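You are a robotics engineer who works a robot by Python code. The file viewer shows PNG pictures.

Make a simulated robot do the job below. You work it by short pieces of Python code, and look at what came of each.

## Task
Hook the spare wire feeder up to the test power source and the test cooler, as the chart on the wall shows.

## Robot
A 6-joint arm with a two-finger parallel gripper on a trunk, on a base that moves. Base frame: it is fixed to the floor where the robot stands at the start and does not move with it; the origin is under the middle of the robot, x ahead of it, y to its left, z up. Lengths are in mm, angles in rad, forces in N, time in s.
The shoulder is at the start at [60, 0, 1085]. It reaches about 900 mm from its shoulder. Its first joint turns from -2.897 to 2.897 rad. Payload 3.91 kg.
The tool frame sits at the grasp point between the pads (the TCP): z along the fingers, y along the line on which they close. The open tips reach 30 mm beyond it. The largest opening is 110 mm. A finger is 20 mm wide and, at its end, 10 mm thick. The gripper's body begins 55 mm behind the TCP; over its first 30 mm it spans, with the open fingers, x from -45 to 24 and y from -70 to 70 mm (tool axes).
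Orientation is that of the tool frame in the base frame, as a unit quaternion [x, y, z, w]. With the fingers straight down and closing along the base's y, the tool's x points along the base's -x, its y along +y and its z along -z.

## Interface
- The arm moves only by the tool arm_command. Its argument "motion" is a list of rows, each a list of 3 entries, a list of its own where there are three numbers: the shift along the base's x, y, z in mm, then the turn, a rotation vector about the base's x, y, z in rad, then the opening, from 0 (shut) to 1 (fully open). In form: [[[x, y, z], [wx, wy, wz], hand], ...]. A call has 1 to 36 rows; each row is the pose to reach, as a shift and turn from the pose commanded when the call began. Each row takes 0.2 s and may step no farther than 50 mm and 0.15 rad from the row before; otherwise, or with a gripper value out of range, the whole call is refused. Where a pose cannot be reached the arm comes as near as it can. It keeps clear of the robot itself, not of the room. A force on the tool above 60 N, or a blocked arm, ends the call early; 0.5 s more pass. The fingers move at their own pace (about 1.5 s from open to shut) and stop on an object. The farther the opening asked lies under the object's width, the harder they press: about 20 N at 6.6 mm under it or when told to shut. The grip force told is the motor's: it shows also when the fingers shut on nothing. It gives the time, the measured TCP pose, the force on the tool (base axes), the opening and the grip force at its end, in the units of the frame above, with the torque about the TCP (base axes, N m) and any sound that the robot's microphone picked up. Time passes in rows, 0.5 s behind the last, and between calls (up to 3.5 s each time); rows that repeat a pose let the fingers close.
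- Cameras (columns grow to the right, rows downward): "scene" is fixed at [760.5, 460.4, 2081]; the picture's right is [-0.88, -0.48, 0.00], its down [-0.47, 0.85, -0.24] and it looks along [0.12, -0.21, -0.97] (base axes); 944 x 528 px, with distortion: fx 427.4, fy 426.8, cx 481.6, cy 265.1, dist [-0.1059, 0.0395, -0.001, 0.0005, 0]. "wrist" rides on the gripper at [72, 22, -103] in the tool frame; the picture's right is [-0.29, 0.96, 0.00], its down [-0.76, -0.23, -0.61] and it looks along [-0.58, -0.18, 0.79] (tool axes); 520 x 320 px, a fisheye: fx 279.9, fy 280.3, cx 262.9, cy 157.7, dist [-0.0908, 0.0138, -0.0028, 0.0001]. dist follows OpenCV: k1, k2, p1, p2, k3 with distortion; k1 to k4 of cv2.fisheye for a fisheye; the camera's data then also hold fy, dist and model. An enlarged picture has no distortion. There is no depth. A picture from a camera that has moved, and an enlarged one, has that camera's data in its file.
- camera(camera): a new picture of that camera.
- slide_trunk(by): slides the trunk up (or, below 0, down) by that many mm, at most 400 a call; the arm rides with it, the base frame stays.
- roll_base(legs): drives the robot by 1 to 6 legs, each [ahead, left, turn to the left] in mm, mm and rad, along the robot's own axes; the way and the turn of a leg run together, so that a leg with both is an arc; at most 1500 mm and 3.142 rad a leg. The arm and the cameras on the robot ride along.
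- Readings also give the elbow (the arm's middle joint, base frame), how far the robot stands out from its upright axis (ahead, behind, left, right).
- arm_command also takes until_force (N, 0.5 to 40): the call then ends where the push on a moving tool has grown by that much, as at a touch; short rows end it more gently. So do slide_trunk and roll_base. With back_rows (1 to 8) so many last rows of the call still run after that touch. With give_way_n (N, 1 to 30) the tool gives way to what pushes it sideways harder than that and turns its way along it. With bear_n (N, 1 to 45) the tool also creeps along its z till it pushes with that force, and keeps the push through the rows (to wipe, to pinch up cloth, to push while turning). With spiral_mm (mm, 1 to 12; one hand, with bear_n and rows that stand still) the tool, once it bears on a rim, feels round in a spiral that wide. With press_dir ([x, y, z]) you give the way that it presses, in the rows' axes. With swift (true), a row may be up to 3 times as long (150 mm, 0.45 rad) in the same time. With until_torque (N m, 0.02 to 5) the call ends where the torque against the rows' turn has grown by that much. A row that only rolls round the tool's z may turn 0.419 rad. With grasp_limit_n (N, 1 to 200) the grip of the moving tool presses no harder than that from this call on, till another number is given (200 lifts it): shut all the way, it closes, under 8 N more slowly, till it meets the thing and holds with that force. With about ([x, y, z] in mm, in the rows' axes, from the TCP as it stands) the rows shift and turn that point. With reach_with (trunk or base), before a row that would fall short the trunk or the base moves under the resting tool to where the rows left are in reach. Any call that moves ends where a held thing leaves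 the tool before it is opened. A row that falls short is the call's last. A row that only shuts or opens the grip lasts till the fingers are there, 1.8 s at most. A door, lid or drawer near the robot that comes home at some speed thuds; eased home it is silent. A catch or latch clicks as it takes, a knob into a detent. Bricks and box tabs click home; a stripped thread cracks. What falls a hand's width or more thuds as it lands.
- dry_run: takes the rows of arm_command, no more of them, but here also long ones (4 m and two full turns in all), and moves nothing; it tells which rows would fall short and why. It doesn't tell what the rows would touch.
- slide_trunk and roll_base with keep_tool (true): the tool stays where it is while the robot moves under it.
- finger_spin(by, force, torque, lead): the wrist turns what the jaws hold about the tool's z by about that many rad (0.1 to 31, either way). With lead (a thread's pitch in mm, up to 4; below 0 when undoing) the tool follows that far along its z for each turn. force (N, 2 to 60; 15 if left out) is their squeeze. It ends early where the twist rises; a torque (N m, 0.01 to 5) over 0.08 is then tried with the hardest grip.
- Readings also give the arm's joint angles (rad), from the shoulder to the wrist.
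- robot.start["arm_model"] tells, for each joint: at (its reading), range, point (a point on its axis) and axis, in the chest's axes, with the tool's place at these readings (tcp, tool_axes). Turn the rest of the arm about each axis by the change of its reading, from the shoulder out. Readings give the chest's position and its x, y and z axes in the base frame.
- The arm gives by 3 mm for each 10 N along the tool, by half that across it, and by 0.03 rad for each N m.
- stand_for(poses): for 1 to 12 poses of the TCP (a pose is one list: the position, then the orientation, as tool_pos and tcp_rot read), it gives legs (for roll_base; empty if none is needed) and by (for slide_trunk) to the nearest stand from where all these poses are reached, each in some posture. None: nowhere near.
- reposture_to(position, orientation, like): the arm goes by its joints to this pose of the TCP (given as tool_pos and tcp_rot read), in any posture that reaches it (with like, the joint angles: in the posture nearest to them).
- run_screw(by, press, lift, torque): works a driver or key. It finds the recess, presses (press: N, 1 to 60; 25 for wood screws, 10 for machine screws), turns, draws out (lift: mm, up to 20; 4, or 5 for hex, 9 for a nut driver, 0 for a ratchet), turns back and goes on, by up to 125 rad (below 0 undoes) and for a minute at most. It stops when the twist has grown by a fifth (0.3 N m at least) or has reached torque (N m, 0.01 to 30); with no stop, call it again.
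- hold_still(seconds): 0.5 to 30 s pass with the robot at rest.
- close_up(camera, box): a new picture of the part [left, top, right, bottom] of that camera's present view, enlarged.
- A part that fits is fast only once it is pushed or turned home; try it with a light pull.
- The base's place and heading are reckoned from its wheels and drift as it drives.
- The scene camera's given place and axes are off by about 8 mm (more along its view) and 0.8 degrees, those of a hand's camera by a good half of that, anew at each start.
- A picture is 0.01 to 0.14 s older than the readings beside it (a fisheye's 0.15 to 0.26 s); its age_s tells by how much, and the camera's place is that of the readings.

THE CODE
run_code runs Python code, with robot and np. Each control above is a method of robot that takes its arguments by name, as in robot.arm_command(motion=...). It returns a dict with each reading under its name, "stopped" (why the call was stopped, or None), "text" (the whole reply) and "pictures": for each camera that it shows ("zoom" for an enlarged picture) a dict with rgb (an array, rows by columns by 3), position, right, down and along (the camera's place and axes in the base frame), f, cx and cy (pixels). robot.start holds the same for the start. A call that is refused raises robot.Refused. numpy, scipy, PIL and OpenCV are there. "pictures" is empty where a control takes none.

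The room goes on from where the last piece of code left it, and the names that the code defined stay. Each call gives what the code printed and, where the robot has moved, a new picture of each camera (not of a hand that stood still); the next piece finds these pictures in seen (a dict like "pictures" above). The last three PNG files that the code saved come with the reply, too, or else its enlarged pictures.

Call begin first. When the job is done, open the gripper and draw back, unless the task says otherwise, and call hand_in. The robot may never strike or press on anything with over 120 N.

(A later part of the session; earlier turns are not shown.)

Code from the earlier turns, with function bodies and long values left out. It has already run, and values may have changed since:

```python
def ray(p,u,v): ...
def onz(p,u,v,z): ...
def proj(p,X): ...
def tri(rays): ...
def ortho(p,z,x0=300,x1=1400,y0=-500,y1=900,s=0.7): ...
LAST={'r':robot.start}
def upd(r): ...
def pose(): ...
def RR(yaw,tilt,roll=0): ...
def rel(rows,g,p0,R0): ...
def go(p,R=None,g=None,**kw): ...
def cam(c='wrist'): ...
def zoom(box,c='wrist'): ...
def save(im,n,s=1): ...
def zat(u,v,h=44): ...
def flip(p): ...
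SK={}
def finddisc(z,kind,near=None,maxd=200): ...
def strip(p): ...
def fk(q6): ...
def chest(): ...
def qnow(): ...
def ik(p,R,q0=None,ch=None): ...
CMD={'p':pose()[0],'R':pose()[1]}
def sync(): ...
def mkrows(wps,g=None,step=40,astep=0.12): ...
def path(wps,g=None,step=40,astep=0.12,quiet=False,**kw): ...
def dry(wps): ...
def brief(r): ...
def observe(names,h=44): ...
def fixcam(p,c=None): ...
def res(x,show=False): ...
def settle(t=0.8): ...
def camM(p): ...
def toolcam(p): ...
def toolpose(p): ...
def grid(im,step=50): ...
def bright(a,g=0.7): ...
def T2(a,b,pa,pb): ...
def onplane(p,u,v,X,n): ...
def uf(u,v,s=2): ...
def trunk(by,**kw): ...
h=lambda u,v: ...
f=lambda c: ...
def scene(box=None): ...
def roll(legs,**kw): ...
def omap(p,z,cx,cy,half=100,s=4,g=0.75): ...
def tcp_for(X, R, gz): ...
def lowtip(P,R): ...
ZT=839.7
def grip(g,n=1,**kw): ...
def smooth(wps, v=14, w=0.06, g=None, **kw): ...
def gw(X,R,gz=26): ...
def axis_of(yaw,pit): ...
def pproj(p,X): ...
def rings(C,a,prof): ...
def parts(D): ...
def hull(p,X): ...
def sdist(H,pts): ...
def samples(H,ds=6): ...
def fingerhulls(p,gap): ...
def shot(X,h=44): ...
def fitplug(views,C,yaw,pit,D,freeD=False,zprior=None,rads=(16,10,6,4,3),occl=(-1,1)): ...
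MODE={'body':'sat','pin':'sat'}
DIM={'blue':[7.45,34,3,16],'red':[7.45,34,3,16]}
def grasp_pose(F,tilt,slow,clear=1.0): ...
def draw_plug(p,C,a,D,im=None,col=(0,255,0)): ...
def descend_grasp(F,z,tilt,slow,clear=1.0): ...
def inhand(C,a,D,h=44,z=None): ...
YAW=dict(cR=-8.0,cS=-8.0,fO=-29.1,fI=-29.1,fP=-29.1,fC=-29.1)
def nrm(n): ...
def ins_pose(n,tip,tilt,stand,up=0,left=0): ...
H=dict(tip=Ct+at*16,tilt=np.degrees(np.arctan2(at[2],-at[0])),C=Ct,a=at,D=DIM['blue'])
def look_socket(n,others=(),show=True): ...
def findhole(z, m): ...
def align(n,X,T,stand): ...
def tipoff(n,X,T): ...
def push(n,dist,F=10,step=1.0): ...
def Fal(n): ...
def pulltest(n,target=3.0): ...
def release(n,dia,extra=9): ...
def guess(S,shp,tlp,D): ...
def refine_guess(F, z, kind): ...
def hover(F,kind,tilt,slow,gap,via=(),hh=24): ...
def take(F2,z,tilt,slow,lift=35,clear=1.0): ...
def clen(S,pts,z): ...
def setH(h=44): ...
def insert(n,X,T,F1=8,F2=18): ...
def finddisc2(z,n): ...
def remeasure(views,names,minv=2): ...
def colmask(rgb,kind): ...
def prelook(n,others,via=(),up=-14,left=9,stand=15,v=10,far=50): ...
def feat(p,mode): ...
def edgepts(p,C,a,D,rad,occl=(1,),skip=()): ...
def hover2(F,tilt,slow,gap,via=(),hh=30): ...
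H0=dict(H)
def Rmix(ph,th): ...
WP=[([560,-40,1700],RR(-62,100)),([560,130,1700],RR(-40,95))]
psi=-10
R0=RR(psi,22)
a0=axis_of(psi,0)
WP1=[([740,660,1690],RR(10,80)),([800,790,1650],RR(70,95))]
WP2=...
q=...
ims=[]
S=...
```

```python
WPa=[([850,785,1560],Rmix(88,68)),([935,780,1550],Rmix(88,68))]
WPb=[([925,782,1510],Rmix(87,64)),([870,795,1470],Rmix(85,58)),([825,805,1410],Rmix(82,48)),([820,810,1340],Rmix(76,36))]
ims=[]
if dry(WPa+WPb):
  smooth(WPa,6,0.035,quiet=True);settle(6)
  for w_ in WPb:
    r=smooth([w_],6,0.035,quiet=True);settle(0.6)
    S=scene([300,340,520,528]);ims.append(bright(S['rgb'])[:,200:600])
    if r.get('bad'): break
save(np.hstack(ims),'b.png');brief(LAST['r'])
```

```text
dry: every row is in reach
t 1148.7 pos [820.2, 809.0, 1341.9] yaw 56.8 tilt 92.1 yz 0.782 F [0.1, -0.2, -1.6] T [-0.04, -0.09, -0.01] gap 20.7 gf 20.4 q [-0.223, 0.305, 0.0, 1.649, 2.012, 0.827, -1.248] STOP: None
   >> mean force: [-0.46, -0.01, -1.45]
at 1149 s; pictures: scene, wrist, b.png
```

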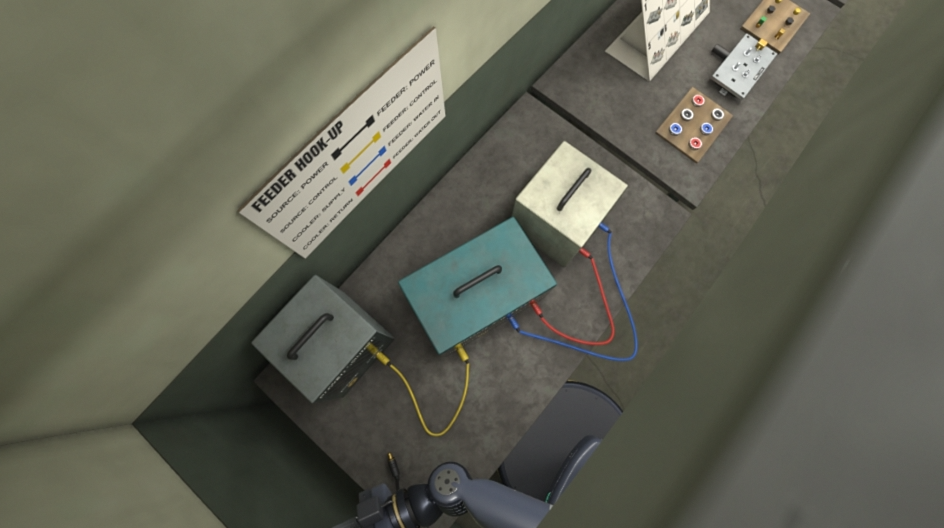

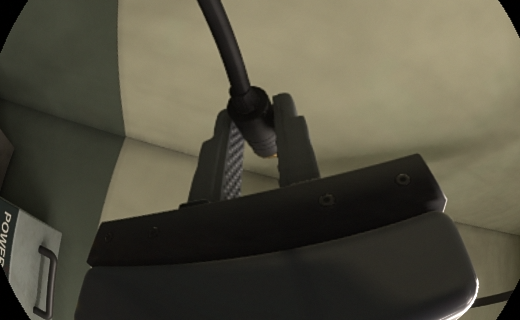

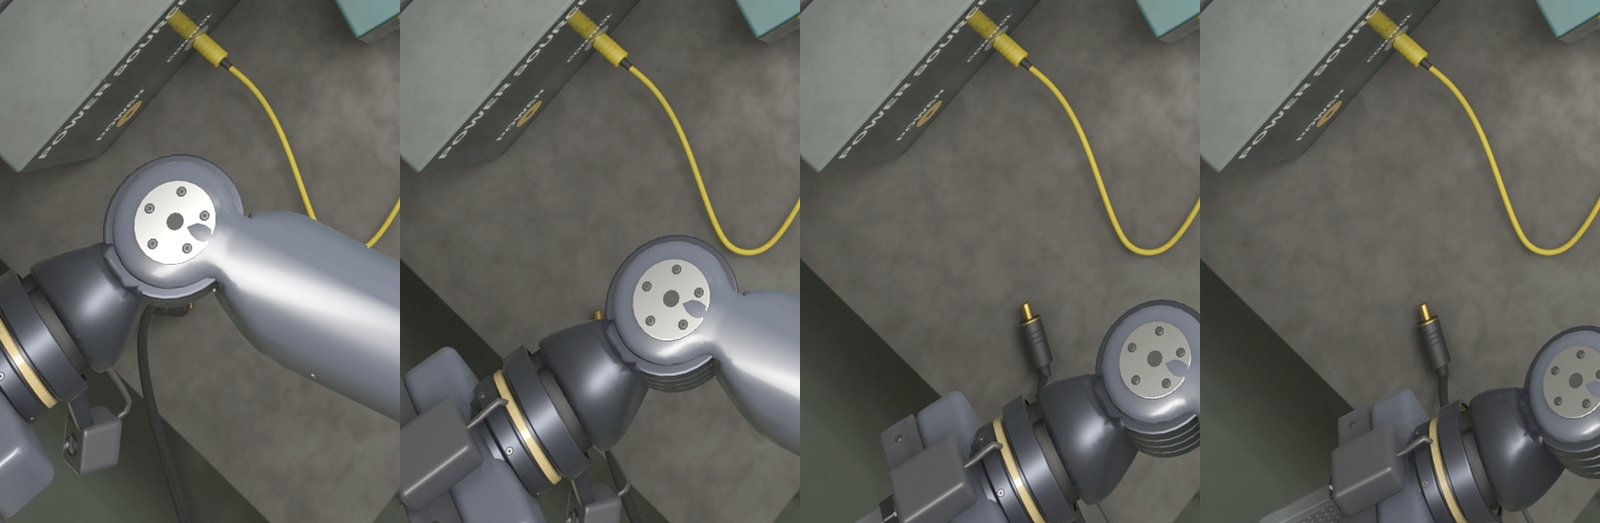

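```python
print('tip',onz(S,425,305,850),'tail',onz(S,444,372,850),'first tip',onz(S,390,310,845))
WPa=[([825,795,1420],Rmix(82,48)),([830,780,1500],Rmix(86,62)),([850,760,1570],Rmix(88,68))]
psi=-18;R0=RR(psi,22);a0=axis_of(psi,0);rt=np.cross(a0,[0,0,1.])
WPa+=[([975,745,1555],Rmix(88,66))]
WPb=[([960,745,1530],Rmix(87,64)),([905,755,1490],Rmix(85,58)),([880,760,1420],Rmix(82,48))]
ims=[]
if dry(WPa+WPb):
  smooth(WPa,6,0.035,quiet=True);settle(8)
  for w_ in WPb:
    r=smooth([w_],5,0.035,quiet=True);settle(0.5)
    S=scene([300,340,520,528]);ims.append(bright(S['rgb'])[:,150:650])
    if r.get('bad'): break
save(np.hstack(ims),'b.png');brief(LAST['r'])
```

```text
tip [846.87 770.65 850.  ] tail [795.89 813.83 850.  ] first tip [875.75 793.82 845.  ]
dry: every row is in reach
t 1187.2 pos [880.3, 760.6, 1422.1] yaw 61.3 tilt 100.8 yz 0.664 F [0.3, 0.6, -1.4] T [-0.05, -0.06, 0.0] gap 20.7 gf 19.5 q [-0.101, 0.377, 0.0, 1.401, 2.004, 0.894, -1.267] STOP: None
   >> mean force: [0.06, 0.25, -1.65]
at 1187 s; pictures: scene, wrist, b.png
```

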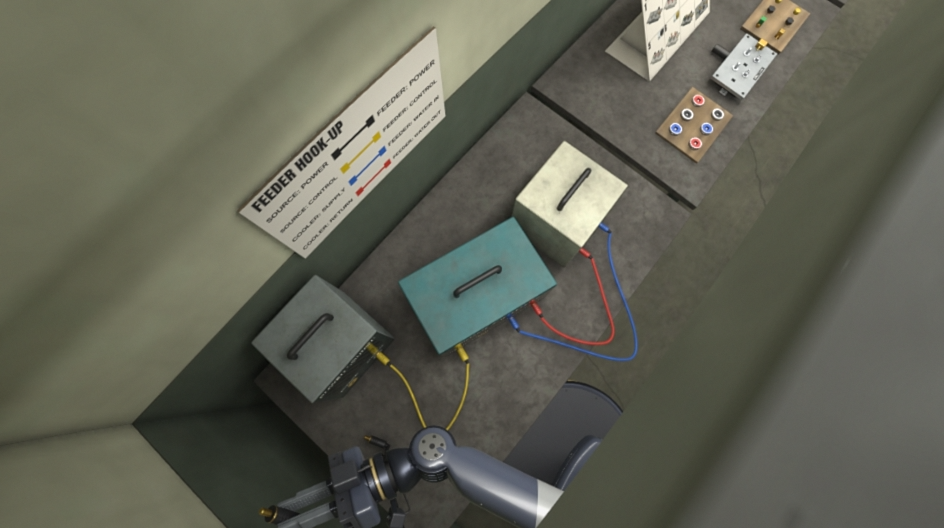

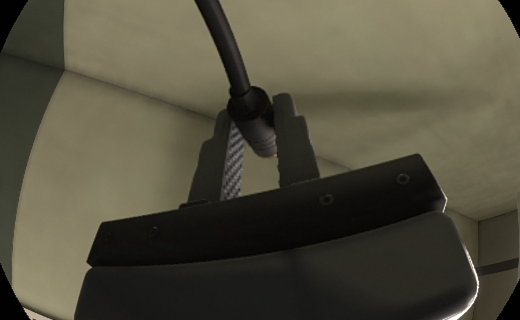

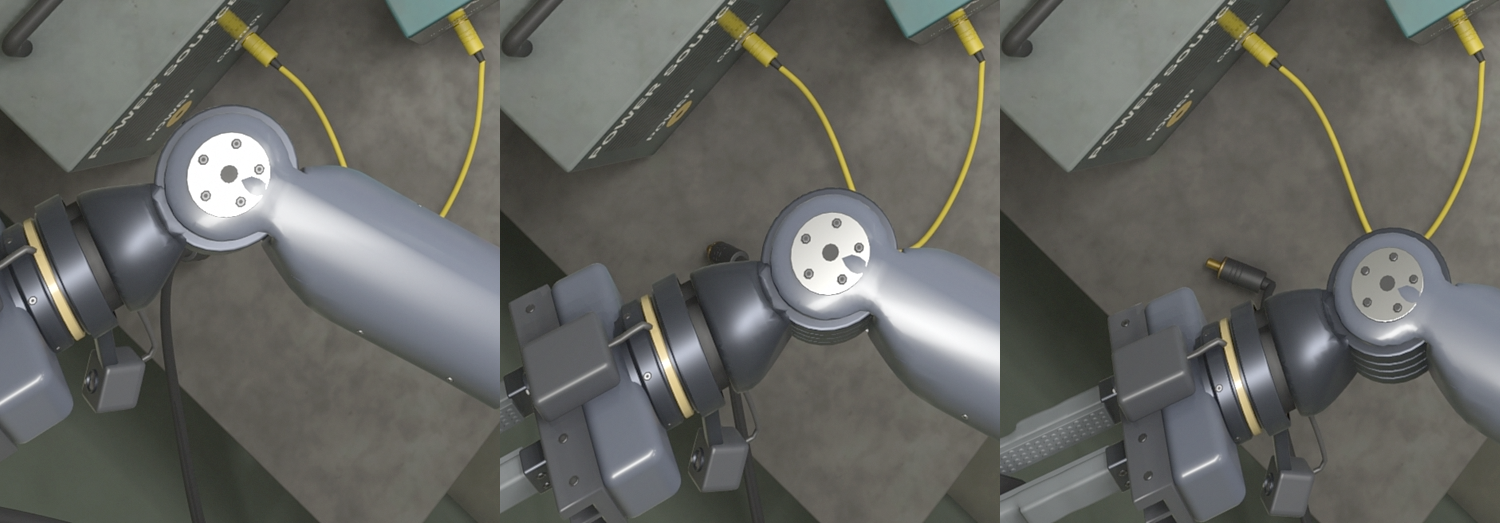

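```python
psi=-10;R0=RR(psi,27);a0=axis_of(psi,0);rt=np.cross(a0,[0,0,1.])
WPb=[([860,750,1330],Rmix(72,32)),([865,735,1230],Rmix(45,14)),([880,715,1120],Rmix(15,3))]
q=qnow()
for p,R in WPb:
    q,e,pts=ik(p,R,q);print(p,q,round(e,3))
ims=[]
if dry(WPb):
  for w_ in WPb:
    r=smooth([w_],6,0.03,quiet=True);settle(0.5)
    S=scene([300,340,520,528]);ims.append(bright(S['rgb'])[:,200:750])
    if r.get('bad'): break
  save(np.hstack(ims),'b.png');brief(LAST['r'])
```

```text
[860, 750, 1330] [-0.1   0.35  1.61  1.97  0.83 -1.18] 0.0
[865, 735, 1230] [-0.18  0.36  1.59  1.13  0.45 -0.43] 0.0
[880, 715, 1120] [-0.28  0.56  1.44 -0.01  0.56  0.51] 0.0
dry: every row is in reach
t 1204.8 pos [880.1, 714.6, 1120.7] yaw -9.0 tilt 33.1 yz 0.260 F [-0.2, 0.2, -1.1] T [-0.01, -0.13, -0.02] gap 20.7 gf 20.0 q [-0.279, 0.553, 0.0, 1.435, -0.005, 0.574, 0.504] STOP: None
   >> mean force: [-0.59, -0.18, -1.01]
at 1205 s; pictures: scene, wrist, b.png
```

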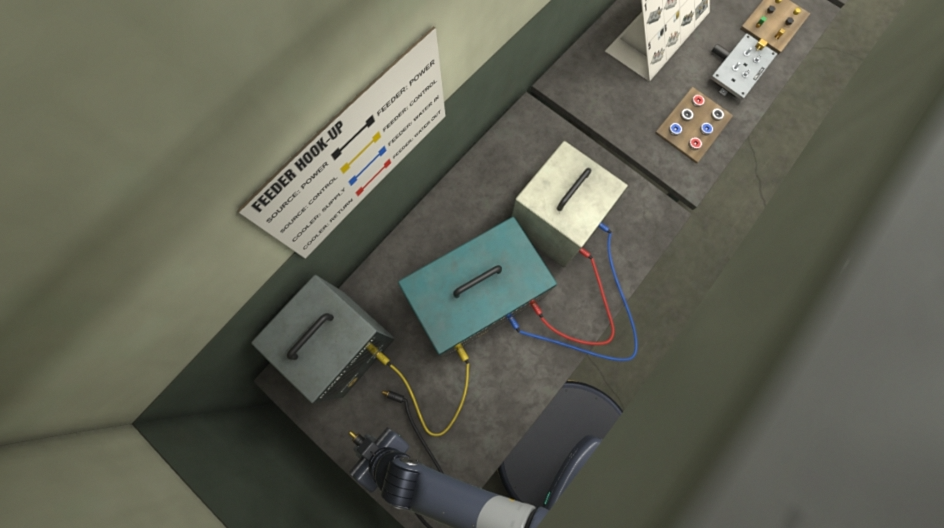

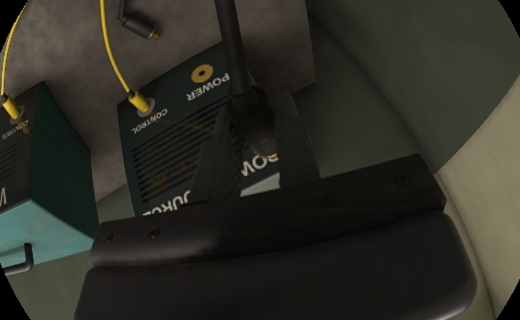

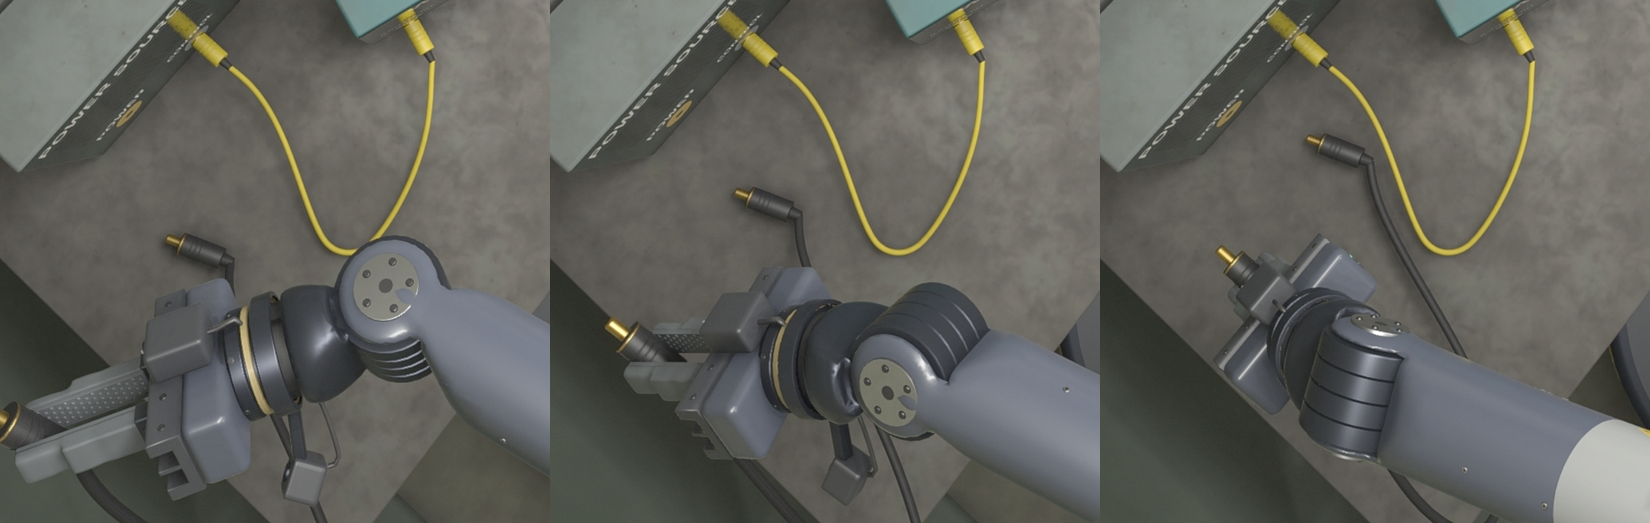

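```python
WPb=[([885,790,1100],RR(-3,25)),([905,810,990],RR(0,24)),([920,810,900],RR(0,24))]
ims=[]
if dry(WPb):
  for w_ in WPb:
    r=smooth([w_],6,0.03,quiet=True);settle(0.5)
    S=scene([300,340,520,528]);ims.append(bright(S['rgb'])[:,200:750])
    if r.get('bad'): break
  save(np.hstack(ims),'b.png');brief(LAST['r'])
  P,R=pose();z=shot(P+R@np.array([-12,0,30]),56);save(draw_plug(z,z['tool'][0]+z['tool'][1]@np.array([-24.07,-0.4,35.05]),z['tool'][1]@np.array([-np.cos(0.49),0,np.sin(0.49)]),DIM['black']),'a.png')
```

```text
dry: every row is in reach
t 1220.7 pos [920.0, 810.6, 899.9] yaw -0.1 tilt 23.8 yz -0.008 F [0.5, 0.0, -1.0] T [-0.01, -0.05, -0.02] gap 20.7 gf 19.6 q [-0.463, 1.129, 0.0, 1.084, -0.34, 0.579, 0.709] STOP: None
   >> mean force: [0.07, -0.01, -0.69]
at 1221 s; pictures: scene, wrist, b.png, a.png
```

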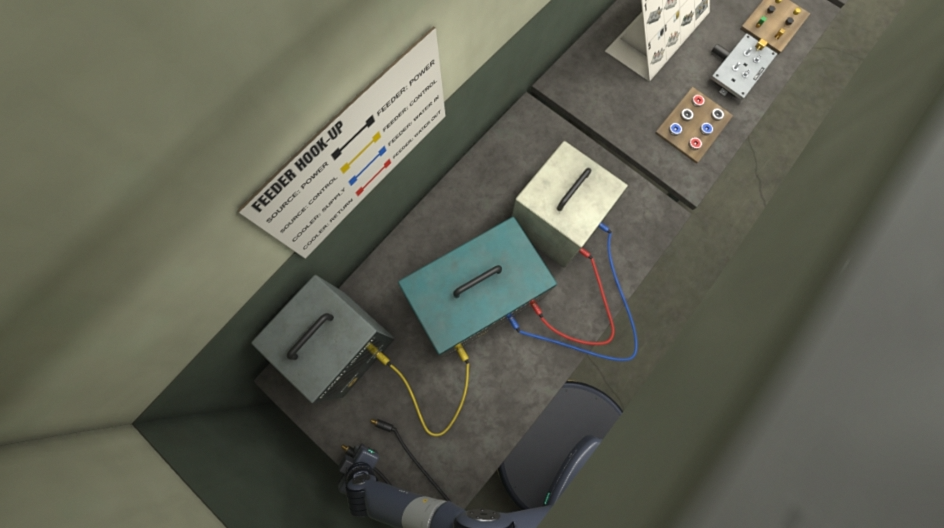

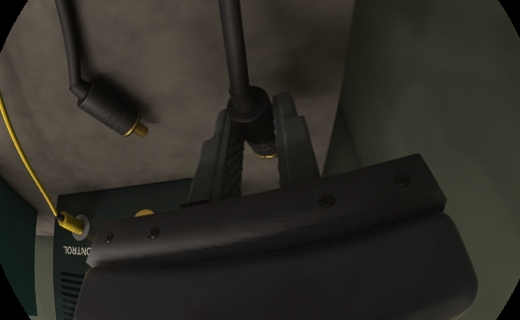

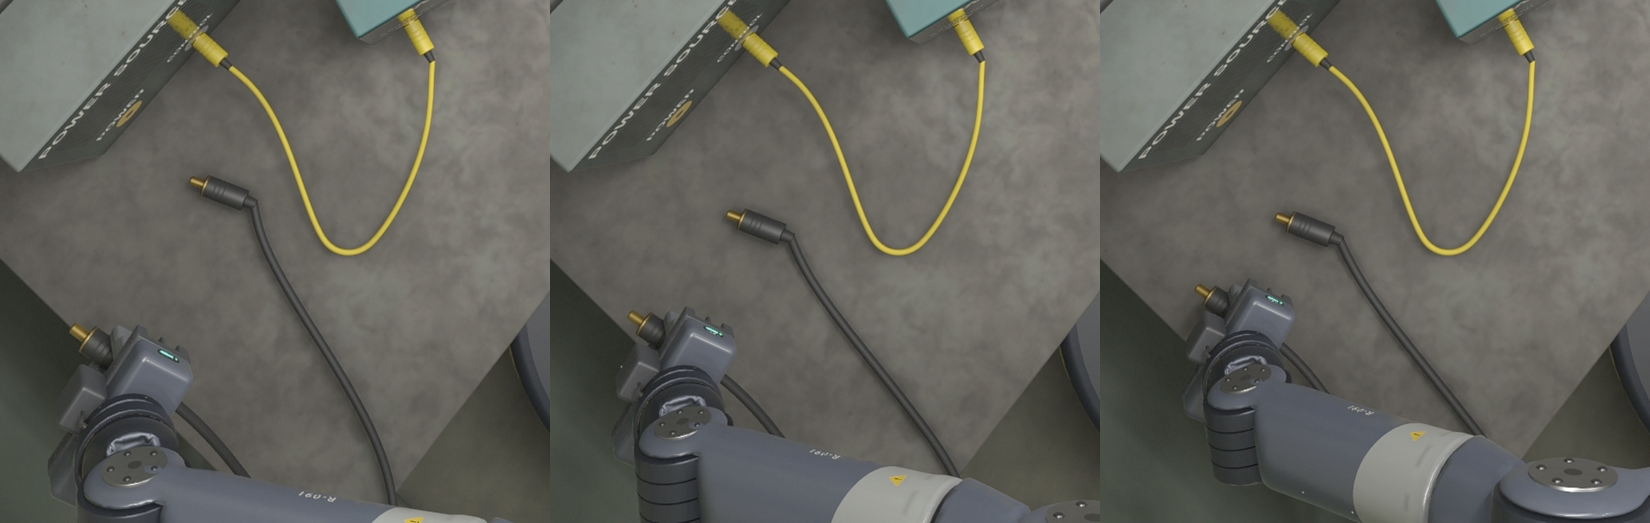

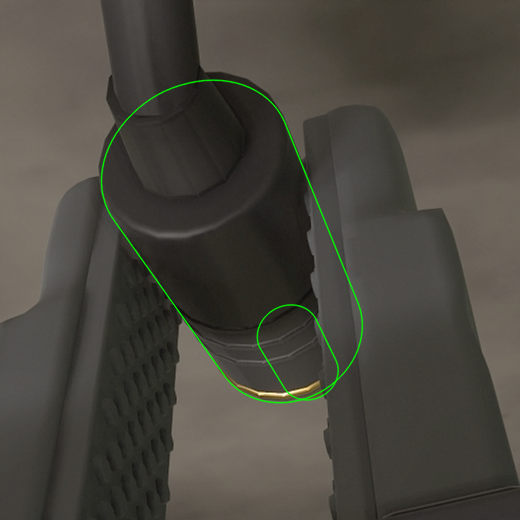

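```python
go([925,798,884],RR(0,25),step=5,quiet=True)
r=go([925,798,868],step=0.7,until_force=2.5);print(lowtip(*pose()))
grip(0.23,3);settle(1);grip(0.30,3);settle(1)
w1=cam()
go(CMD['p']+[-5,0,45],step=8,quiet=True);settle(1)
save(np.vstack([bright(w1['rgb']),bright(cam()['rgb'])]),'a.png')
go([800,560,1100],RR(-10,25),quiet=True);settle()
S=scene([320,370,520,528]);save(grid(bright(S['rgb'])),'b.png')
```

```text
t 1226.9 pos [926.4, 798.9, 871.8] yaw -0.3 tilt 24.8 yz -0.005 F [0.5, -0.6, 1.3] T [0.05, 0.1, -0.01] gap 20.7 gf 19.8 q [-0.442, 1.182, 0.0, 1.089, -0.386, 0.504, 0.742] STOP: stopped in row 22: the force on the tool changed by as much as was asked; the commanded pose now lies on the row's line, as far along as the tool got
   >> stopped in row 22: the force on the tool changed by as much as was asked; the commanded pose now lies on the row's line, as far along as the tool got
840.3239321440454
t 1227.6 pos [926.5, 799.3, 871.5] yaw -0.2 tilt 24.8 yz -0.007 F [0.1, 0.1, -0.2] T [0.01, 0.02, 0.05] gap 24.7 gf 0.4 q [-0.443, 1.183, 0.0, 1.086, -0.386, 0.508, 0.742] STOP: None
   >> mean force: [0.16, -0.36, 0.39]
t 1229.6 pos [926.3, 798.4, 871.6] yaw -0.2 tilt 24.8 yz -0.005 F [-0.3, -0.5, -0.3] T [0.0, 0.01, 0.01] gap 33.0 gf 0.1 q [-0.442, 1.182, 0.0, 1.087, -0.386, 0.508, 0.74] STOP: None
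   >> mean force: [0.05, -0.16, 0.26]
at 1237 s; pictures: scene, wrist, a.png, b.png
```

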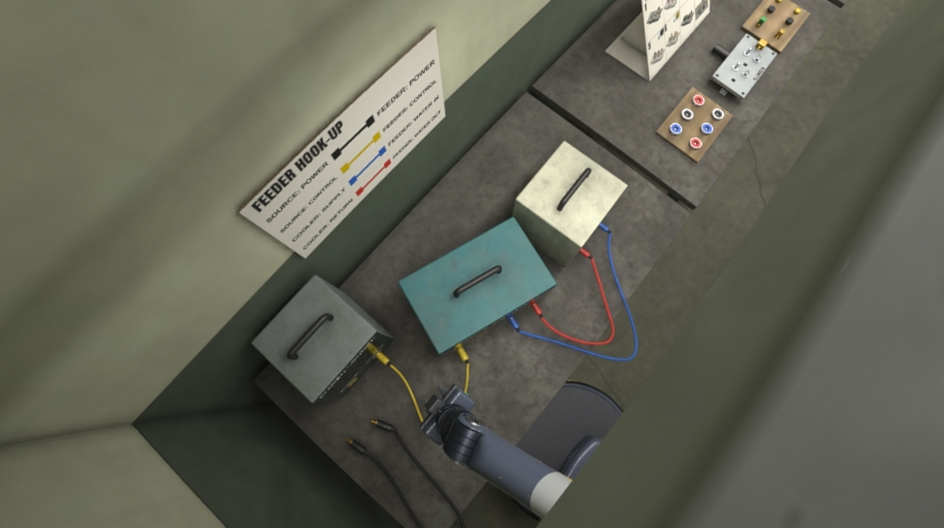

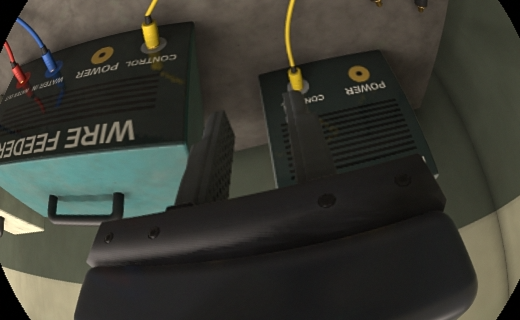

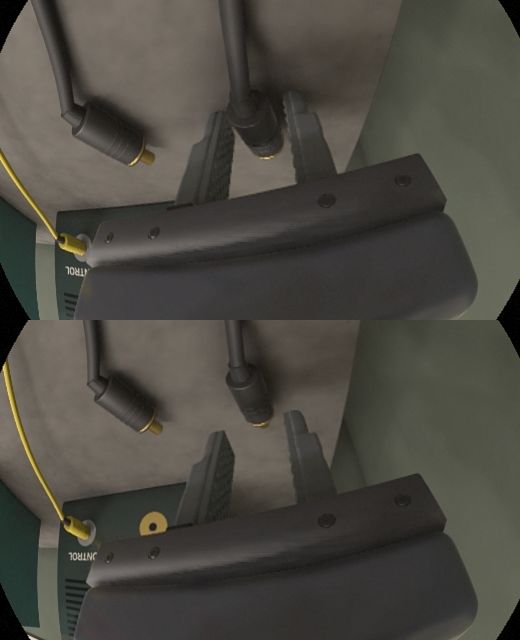

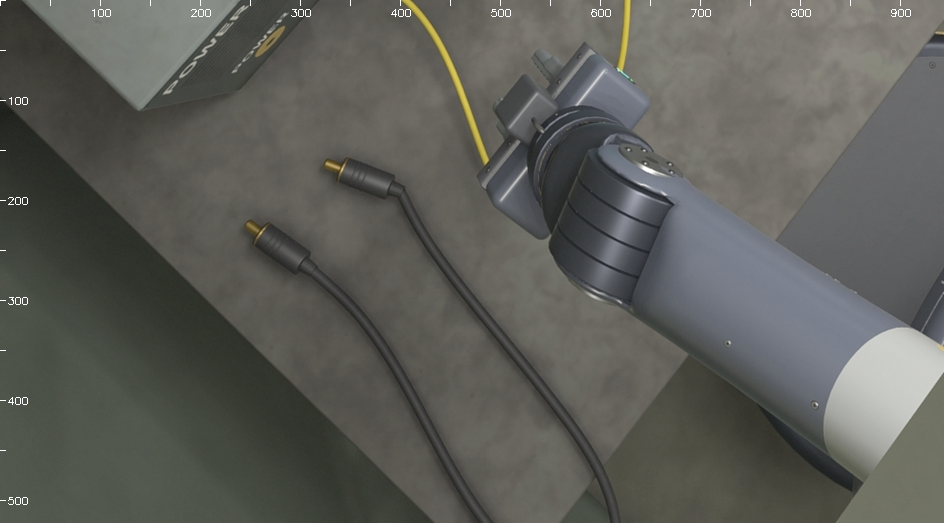

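```python
import inspect
print(SK, YAW, DIM, MODE)
print(pose())
```

```text
{'cR': array([670.67,  11.56, 888.12]), 'cS': array([656.99, -86.68, 888.22]), 'fO': array([710.98, 222.94, 888.58]), 'fI': array([747.72, 288.31, 888.5 ]), 'fP': array([791.91, 366.23, 889.74]), 'fC': array([828.66, 431.43, 889.5 ]), 'sC': array([1012.78,  557.26,  889.07]), 'sP': array([1029.95,  655.66,  889.56])} {'cR': -8.0, 'cS': -8.0, 'fO': -29.1, 'fI': -29.1, 'fP': -29.1, 'fC': -29.1, 'sC': -9.900124637837974, 'sP': -9.900124637837974} {'blue': [7.45, 34, 3, 16], 'red': [7.45, 34, 3, 16], 'yellow': [9.2, 36.3, 5.95, 11.8], 'black': [10.95, 46.2, 4.52, 15.8]} {'body': 'lab', 'pin': 'sat'}
(array([ 801.3,  559.6, 1099.6]), array([[-0.89,  0.17,  0.42],
       [ 0.15,  0.99, -0.07],
       [-0.42,  0.  , -0.91]]))
at 1237 s; pictures: none, as the robot has not moved
```

```python
S0=scene();S=scene([320,370,520,528]);S2=scene([300,200,640,528])
save(bright(S0['rgb']),'a.png');save(bright(S['rgb']),'b.png');save(bright(S2['rgb']),'c.png')
```

```text
at 1237 s; pictures: a.png, b.png, c.png
```

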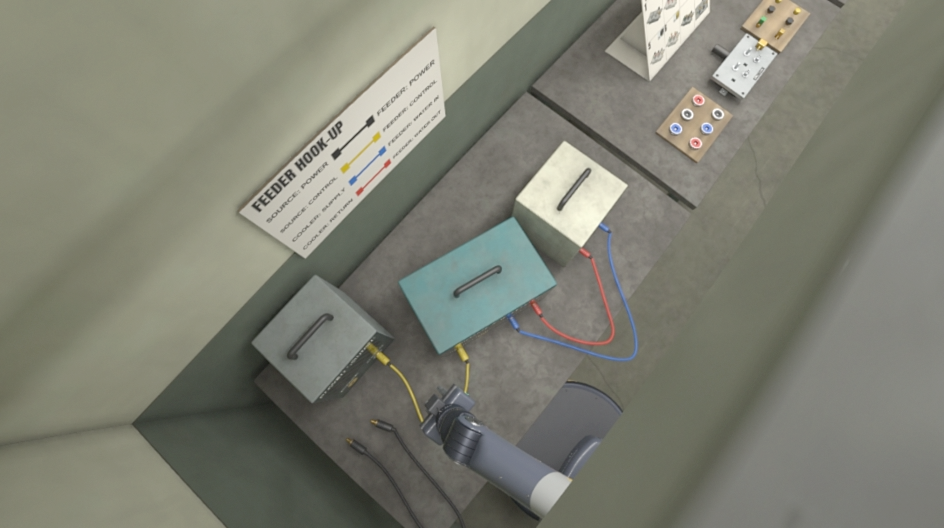

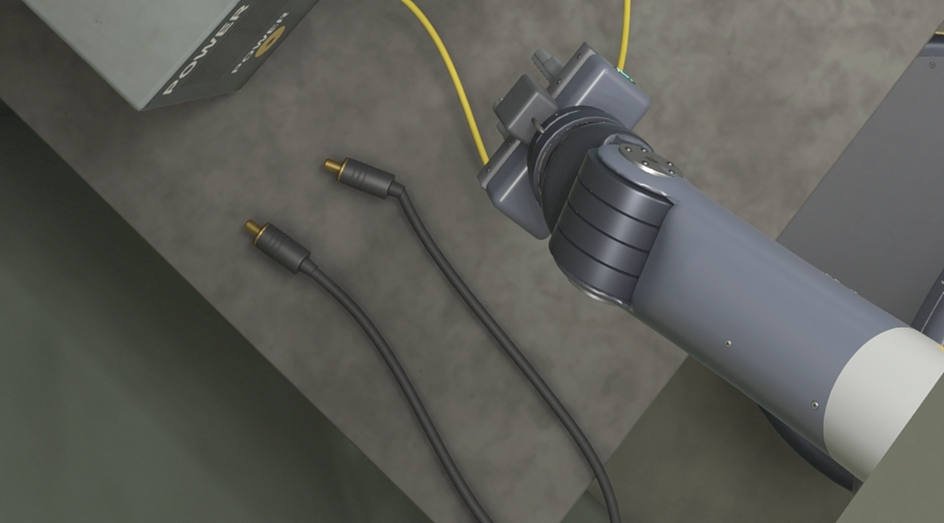

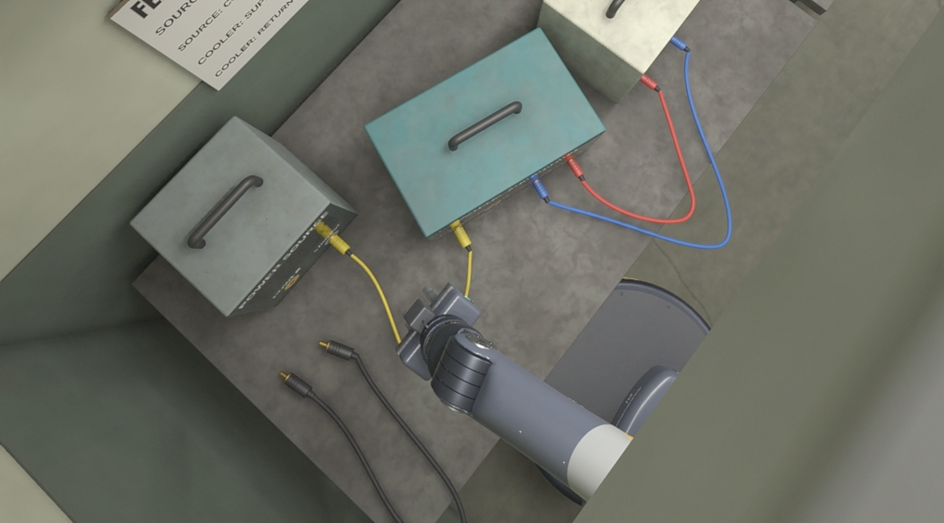

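```python
Fo=guess(S,(344,168),(403,192),DIM['black']);print(Fo)
F2,z=hover2(Fo,28,-33,32)
save(F2['im'],'a.png');print(qnow())
```

```text
{'C': array([921.4 , 719.48, 850.65]), 'yaw': 9.36771962046586, 'pit': 0.0, 'a': array([0.99, 0.16, 0.  ]), 'D': array([10.95, 46.2 ,  4.52, 15.8 ])}
dry: every row is in reach
shoulder [923.67 717.01 851.15] yaw 8.3 pitch 2.2 D [10.95 46.2   4.52 15.8 ] cam shifts [ 0.03  0.66 -0.31]
[-0.29  0.98  1.47 -0.25  0.21  0.34]
at 1242 s; pictures: scene, wrist, a.png
```

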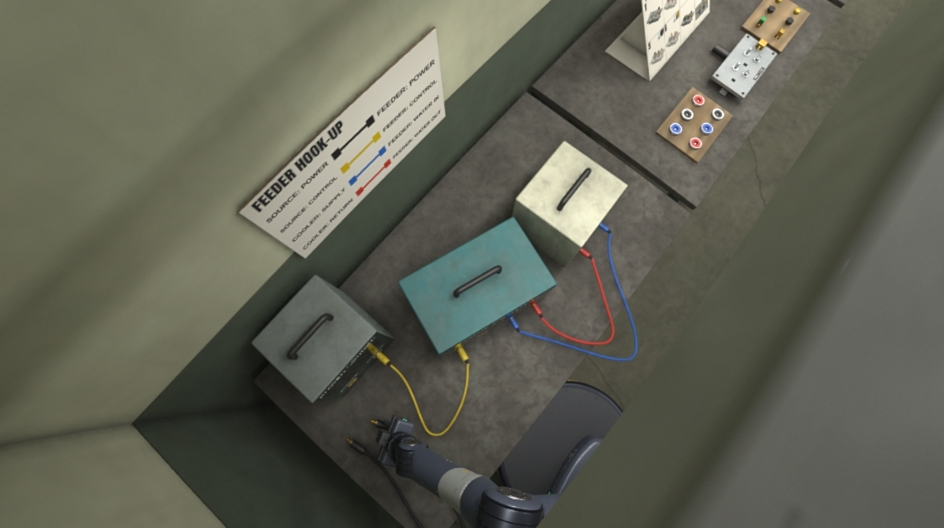

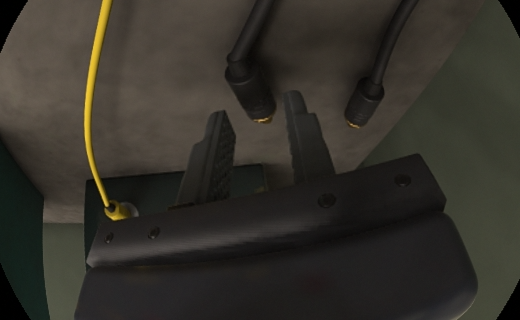

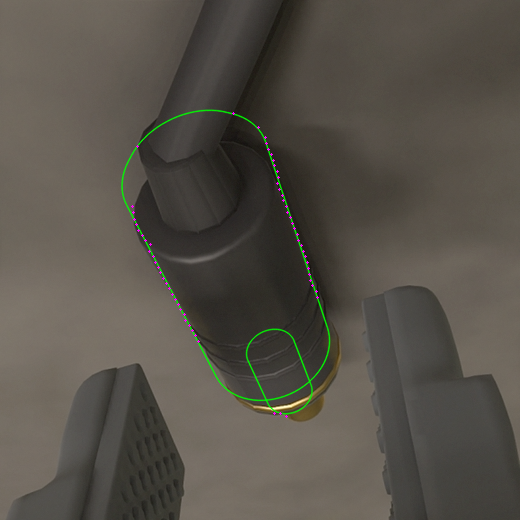

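```python
ims=[];Fs=[]
for s in (5,8,11):
    C0=F2['C']+axis_of(F2['yaw'],0)*s;C0[2]=ZT+10.95
    Fx=fitplug([z],C0,F2['yaw'],0.,DIM['black'],zprior=C0[2],rads=(10,6,4,3));ims.append(Fx['im']);Fs.append(Fx)
save(np.hstack(ims),'a.png')
```

```text
shoulder [928.48 718.35 851.1 ] yaw 10.1 pitch 0.3 D [10.95 46.2   4.52 15.8 ] cam shifts [ 0.05  0.2  -0.29]
shoulder [928.5  718.37 851.11] yaw 10.1 pitch 0.3 D [10.95 46.2   4.52 15.8 ] cam shifts [ 0.07  0.22 -0.29]
shoulder [931.32 718.49 850.54] yaw 9.2 pitch -2.8 D [10.95 46.2   4.52 15.8 ] cam shifts [0.02 0.22 0.13]
at 1242 s; pictures: a.png
```

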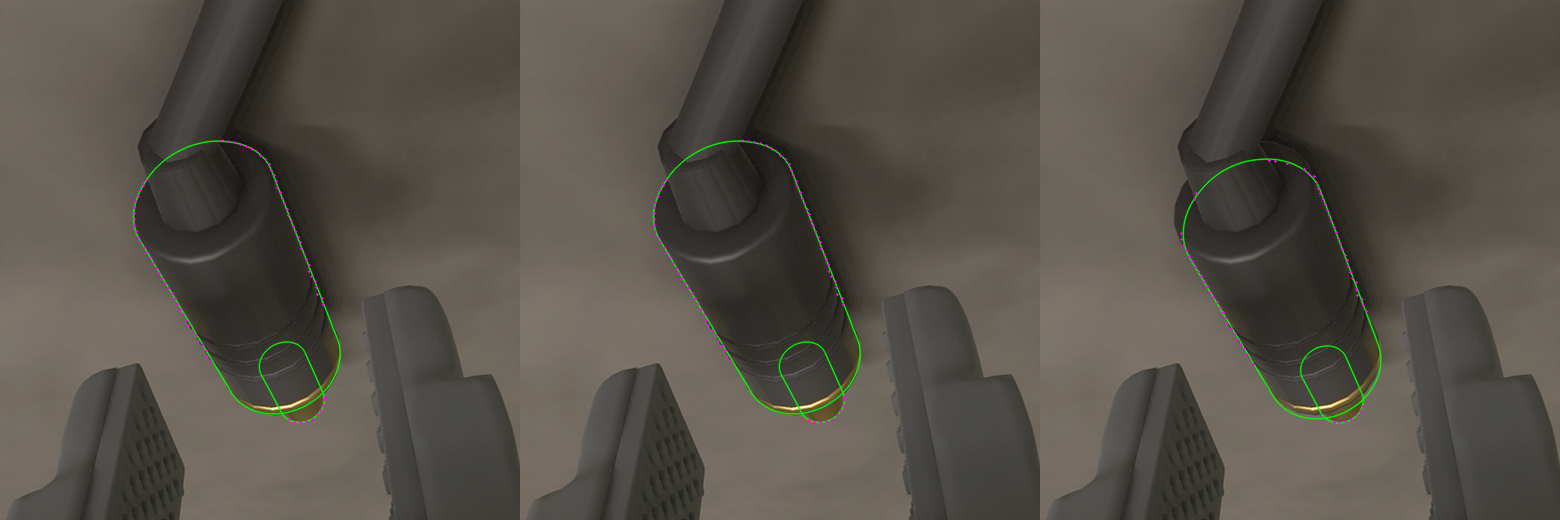

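```python
F2=Fs[0]
take(F2,z,28,-33,lift=35,clear=2.5)
print(H, LAST['r']['finger_gap'])
```

```text
t 1245.6 pos [892.7, 712.3, 871.6] yaw 10.2 tilt 27.9 yz -0.001 F [-0.1, -0.5, 0.5] T [-0.01, -0.01, 0.01] gap 31.9 gf 0.0 q [-0.284, 1.059, 0.0, 1.414, -0.246, 0.19, 0.33] STOP: None
shoulder [928.   717.99 851.32] yaw 9.6 pitch -0.0 D [10.95 46.2   4.52 15.8 ] cam shifts [ 0.03  0.17 -0.1 ]
before closing [-23.47  -0.89  36.88] tip [-37.45  -1.01  44.24] tilt 27.8
t 1247.3 pos [891.3, 711.7, 872.7] yaw 10.2 tilt 27.8 yz -0.003 F [-0.4, 0.2, 0.2] T [-0.06, 0.01, 0.02] gap 20.6 gf 19.5 q [-0.283, 1.059, 0.0, 1.412, -0.243, 0.192, 0.325] STOP: None
   >> mean force: [-0.36, 0.01, 0.29]
shoulder [928.57 717.75 884.26] yaw 9.5 pitch -0.1 D [10.95 46.2   4.52 15.8 ] cam shifts [0.03 0.41 0.07]
in hand: shoulder [-23.42  -0.54  37.28] tip [-37.41  -0.71  44.63] tilt 27.7 side -0.6
{'tip': array([-37.41,  -0.71,  44.63]), 'tilt': np.float64(27.74028505531086), 'C': array([-23.42,  -0.54,  37.28]), 'a': array([-0.89, -0.01,  0.47]), 'D': array([10.95, 46.2 ,  4.52, 15.8 ])} 20.6
at 1250 s; pictures: scene, wrist, a.png
```

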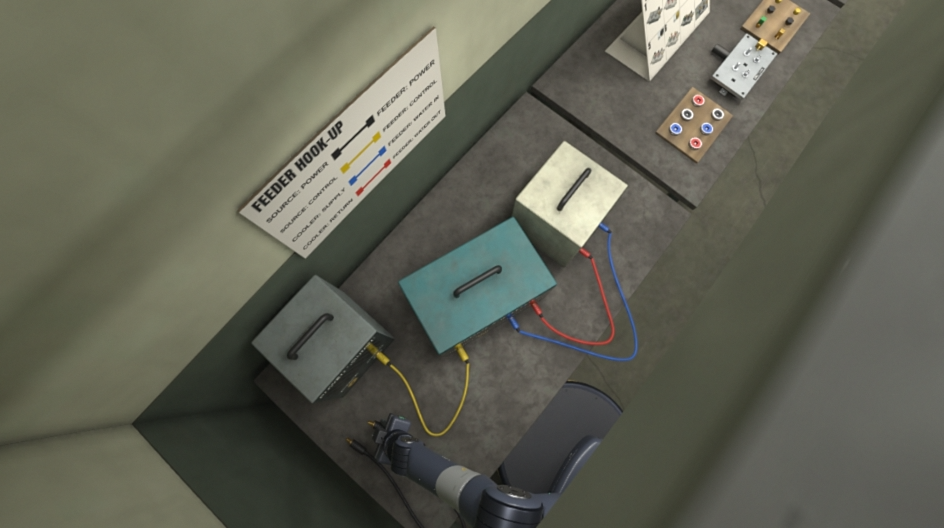

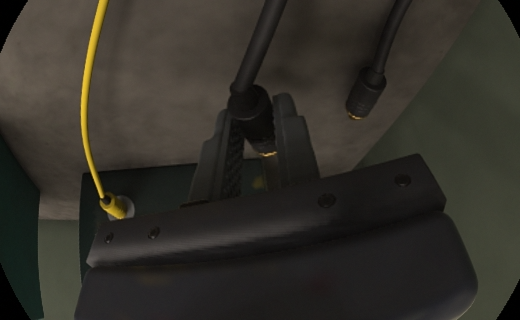

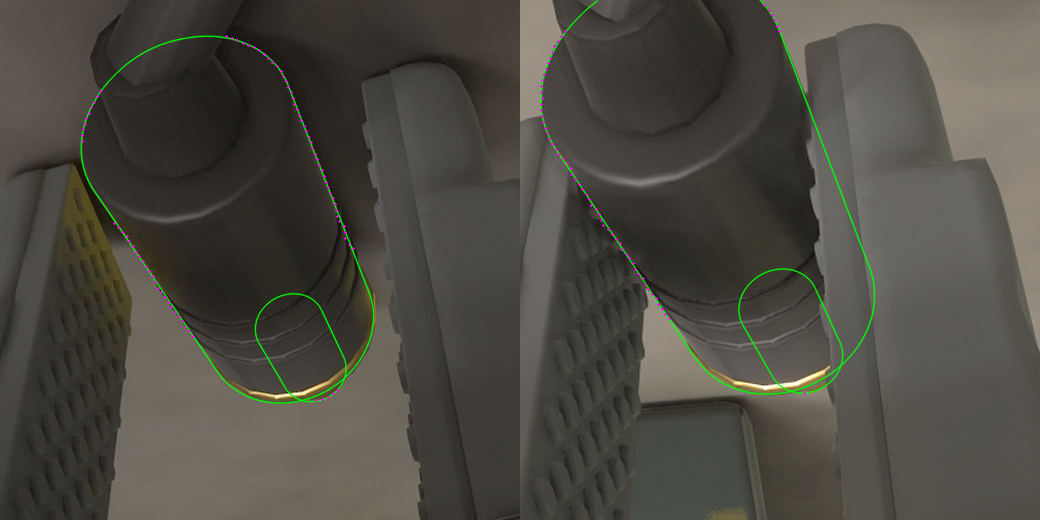

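```python
wp=[(np.array([880,690,960.]),RR(5,28))]
dry(wp);smooth(wp,10,0.05);settle(0.5)
trunk(-215,keep_tool=True)
wp=[(np.array([835,600,985.]),RR(-8,28))]
if dry(wp): smooth(wp,10,0.05)
settle()
S=scene([320,330,560,528]);save(bright(S['rgb']),'b.png')
```

```text
dry: every row is in reach
t 1251.4 pos [880.1, 689.0, 960.3] yaw 5.4 tilt 28.2 yz 0.003 F [0.6, 0.7, -1.6] T [0.0, -0.01, 0.01] gap 20.6 gf 19.4 q [-0.26, 0.836, 0.0, 1.508, -0.229, 0.316, 0.361] STOP: None
t 1256.6 pos [879.6, 690.1, 959.8] yaw 5.2 tilt 28.2 yz 0.002 F [0.6, -0.5, -0.8] T [0.0, -0.02, 0.02] gap 20.6 gf 19.6 q [-0.26, 0.508, 0.0, 1.306, -0.096, 0.843, 0.206] STOP: None
   >> mean force: [-0.27, 0.22, -0.82]
trunk left [-357.0, 233.0] chest [268.3, 563.2, 919.4]
dry: every row is in reach
t 1260.4 pos [834.8, 600.4, 985.3] yaw -7.7 tilt 28.0 yz 0.000 F [0.7, 1.0, -1.2] T [0.0, -0.01, 0.0] gap 20.6 gf 20.2 q [-0.127, 0.342, 0.0, 1.457, -0.154, 0.871, 0.326] STOP: None
at 1261 s; pictures: scene, wrist, b.png
```

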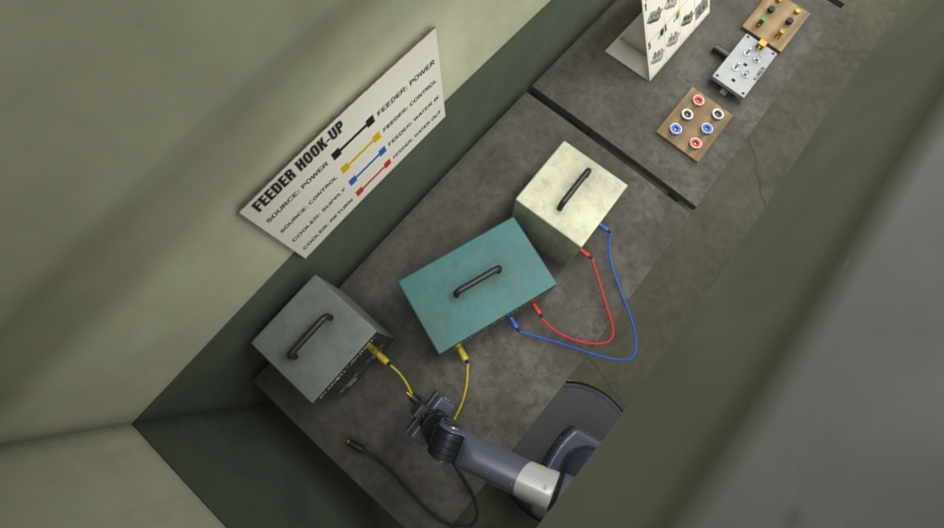

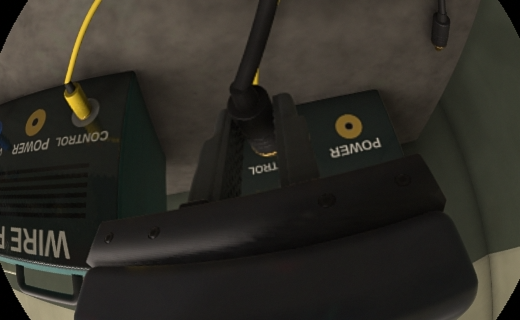

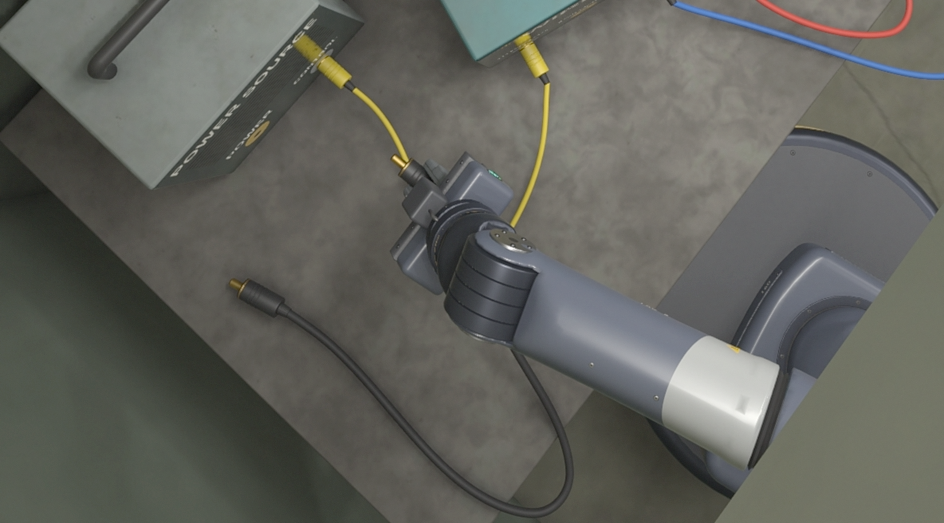

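```python
Pf,Rf=ins_pose('fP',H['tip'],H['tilt'],50,5,14);print(Pf)
wp=[(np.array([790,520,990.]),RR(-18,28)),(np.array([745,455,985.]),RR(-26,28))]
if dry(wp): smooth(wp,8,0.04)
settle()
S=scene([320,330,560,528]);save(bright(S['rgb']),'b.png')
```

```text
[708.3  429.61 916.83]
dry: every row is in reach
t 1267.6 pos [744.5, 453.9, 985.7] yaw -26.0 tilt 28.0 yz 0.003 F [0.2, 1.1, -0.7] T [0.0, 0.02, 0.01] gap 20.6 gf 19.6 q [0.188, 0.138, 0.0, 1.696, -0.159, 0.838, 0.339] STOP: None
at 1268 s; pictures: scene, wrist, b.png
```

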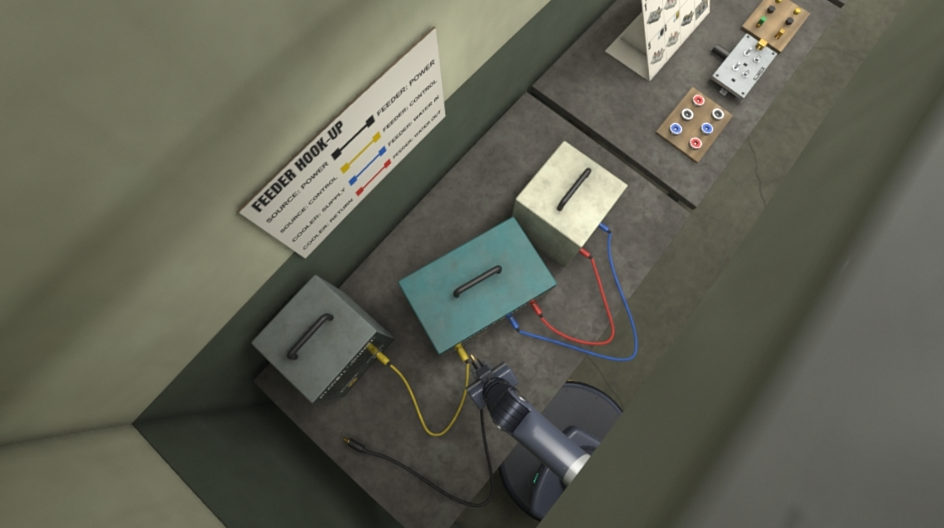

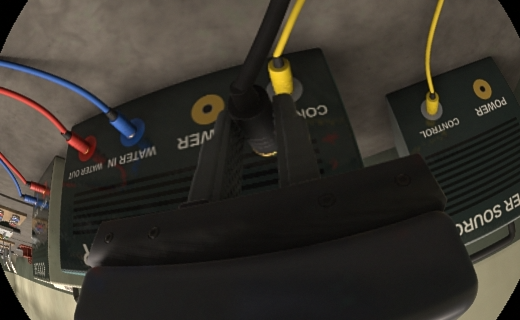

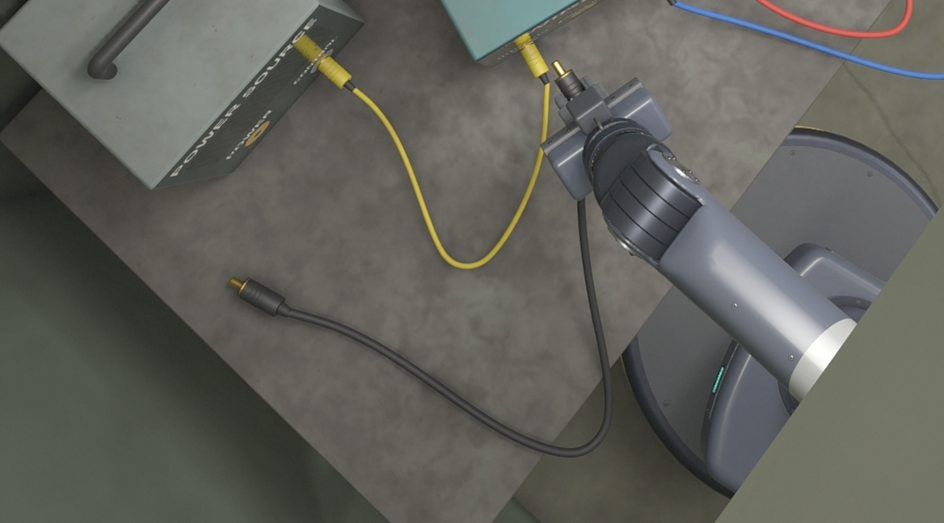

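```python
H0=dict(H)
o,T=prelook('fP',('fC',),via=[(np.array([712,432,960.]),RR(-29.1,27.7))],left=14,stand=17,up=-12,v=7,far=45)
S=scene([320,330,560,528]);save(bright(S['rgb']),'b.png')
```

```text
dry: every row is in reach
t 1273.7 pos [735.5, 413.8, 900.7] yaw -29.1 tilt 27.8 yz 0.003 F [-0.5, 0.9, -0.9] T [0.03, 0.01, 0.0] gap 20.6 gf 20.3 q [0.298, 0.265, 0.0, 1.838, -0.169, 0.565, 0.325] STOP: None
fP seen - stored: left -1.15 up 1.08
tool by camera - cmd [-0.6  -0.52  1.  ] [ 0.13 -0.2  -0.05] meas-cmd [-1.93  0.34  0.77]
shoulder [769.59 393.82 878.77] yaw -29.7 pitch 0.3 D [10.95 46.2   4.52 15.8 ] cam shifts [0.09 0.17 0.04]
in hand: shoulder [-23.5   -0.76  37.37] tip [-37.51  -0.9   44.66] tilt 27.5 side -0.5
tip change [-0.11 -0.19  0.03]
at 1275 s; pictures: scene, wrist, a.png, b.png
```

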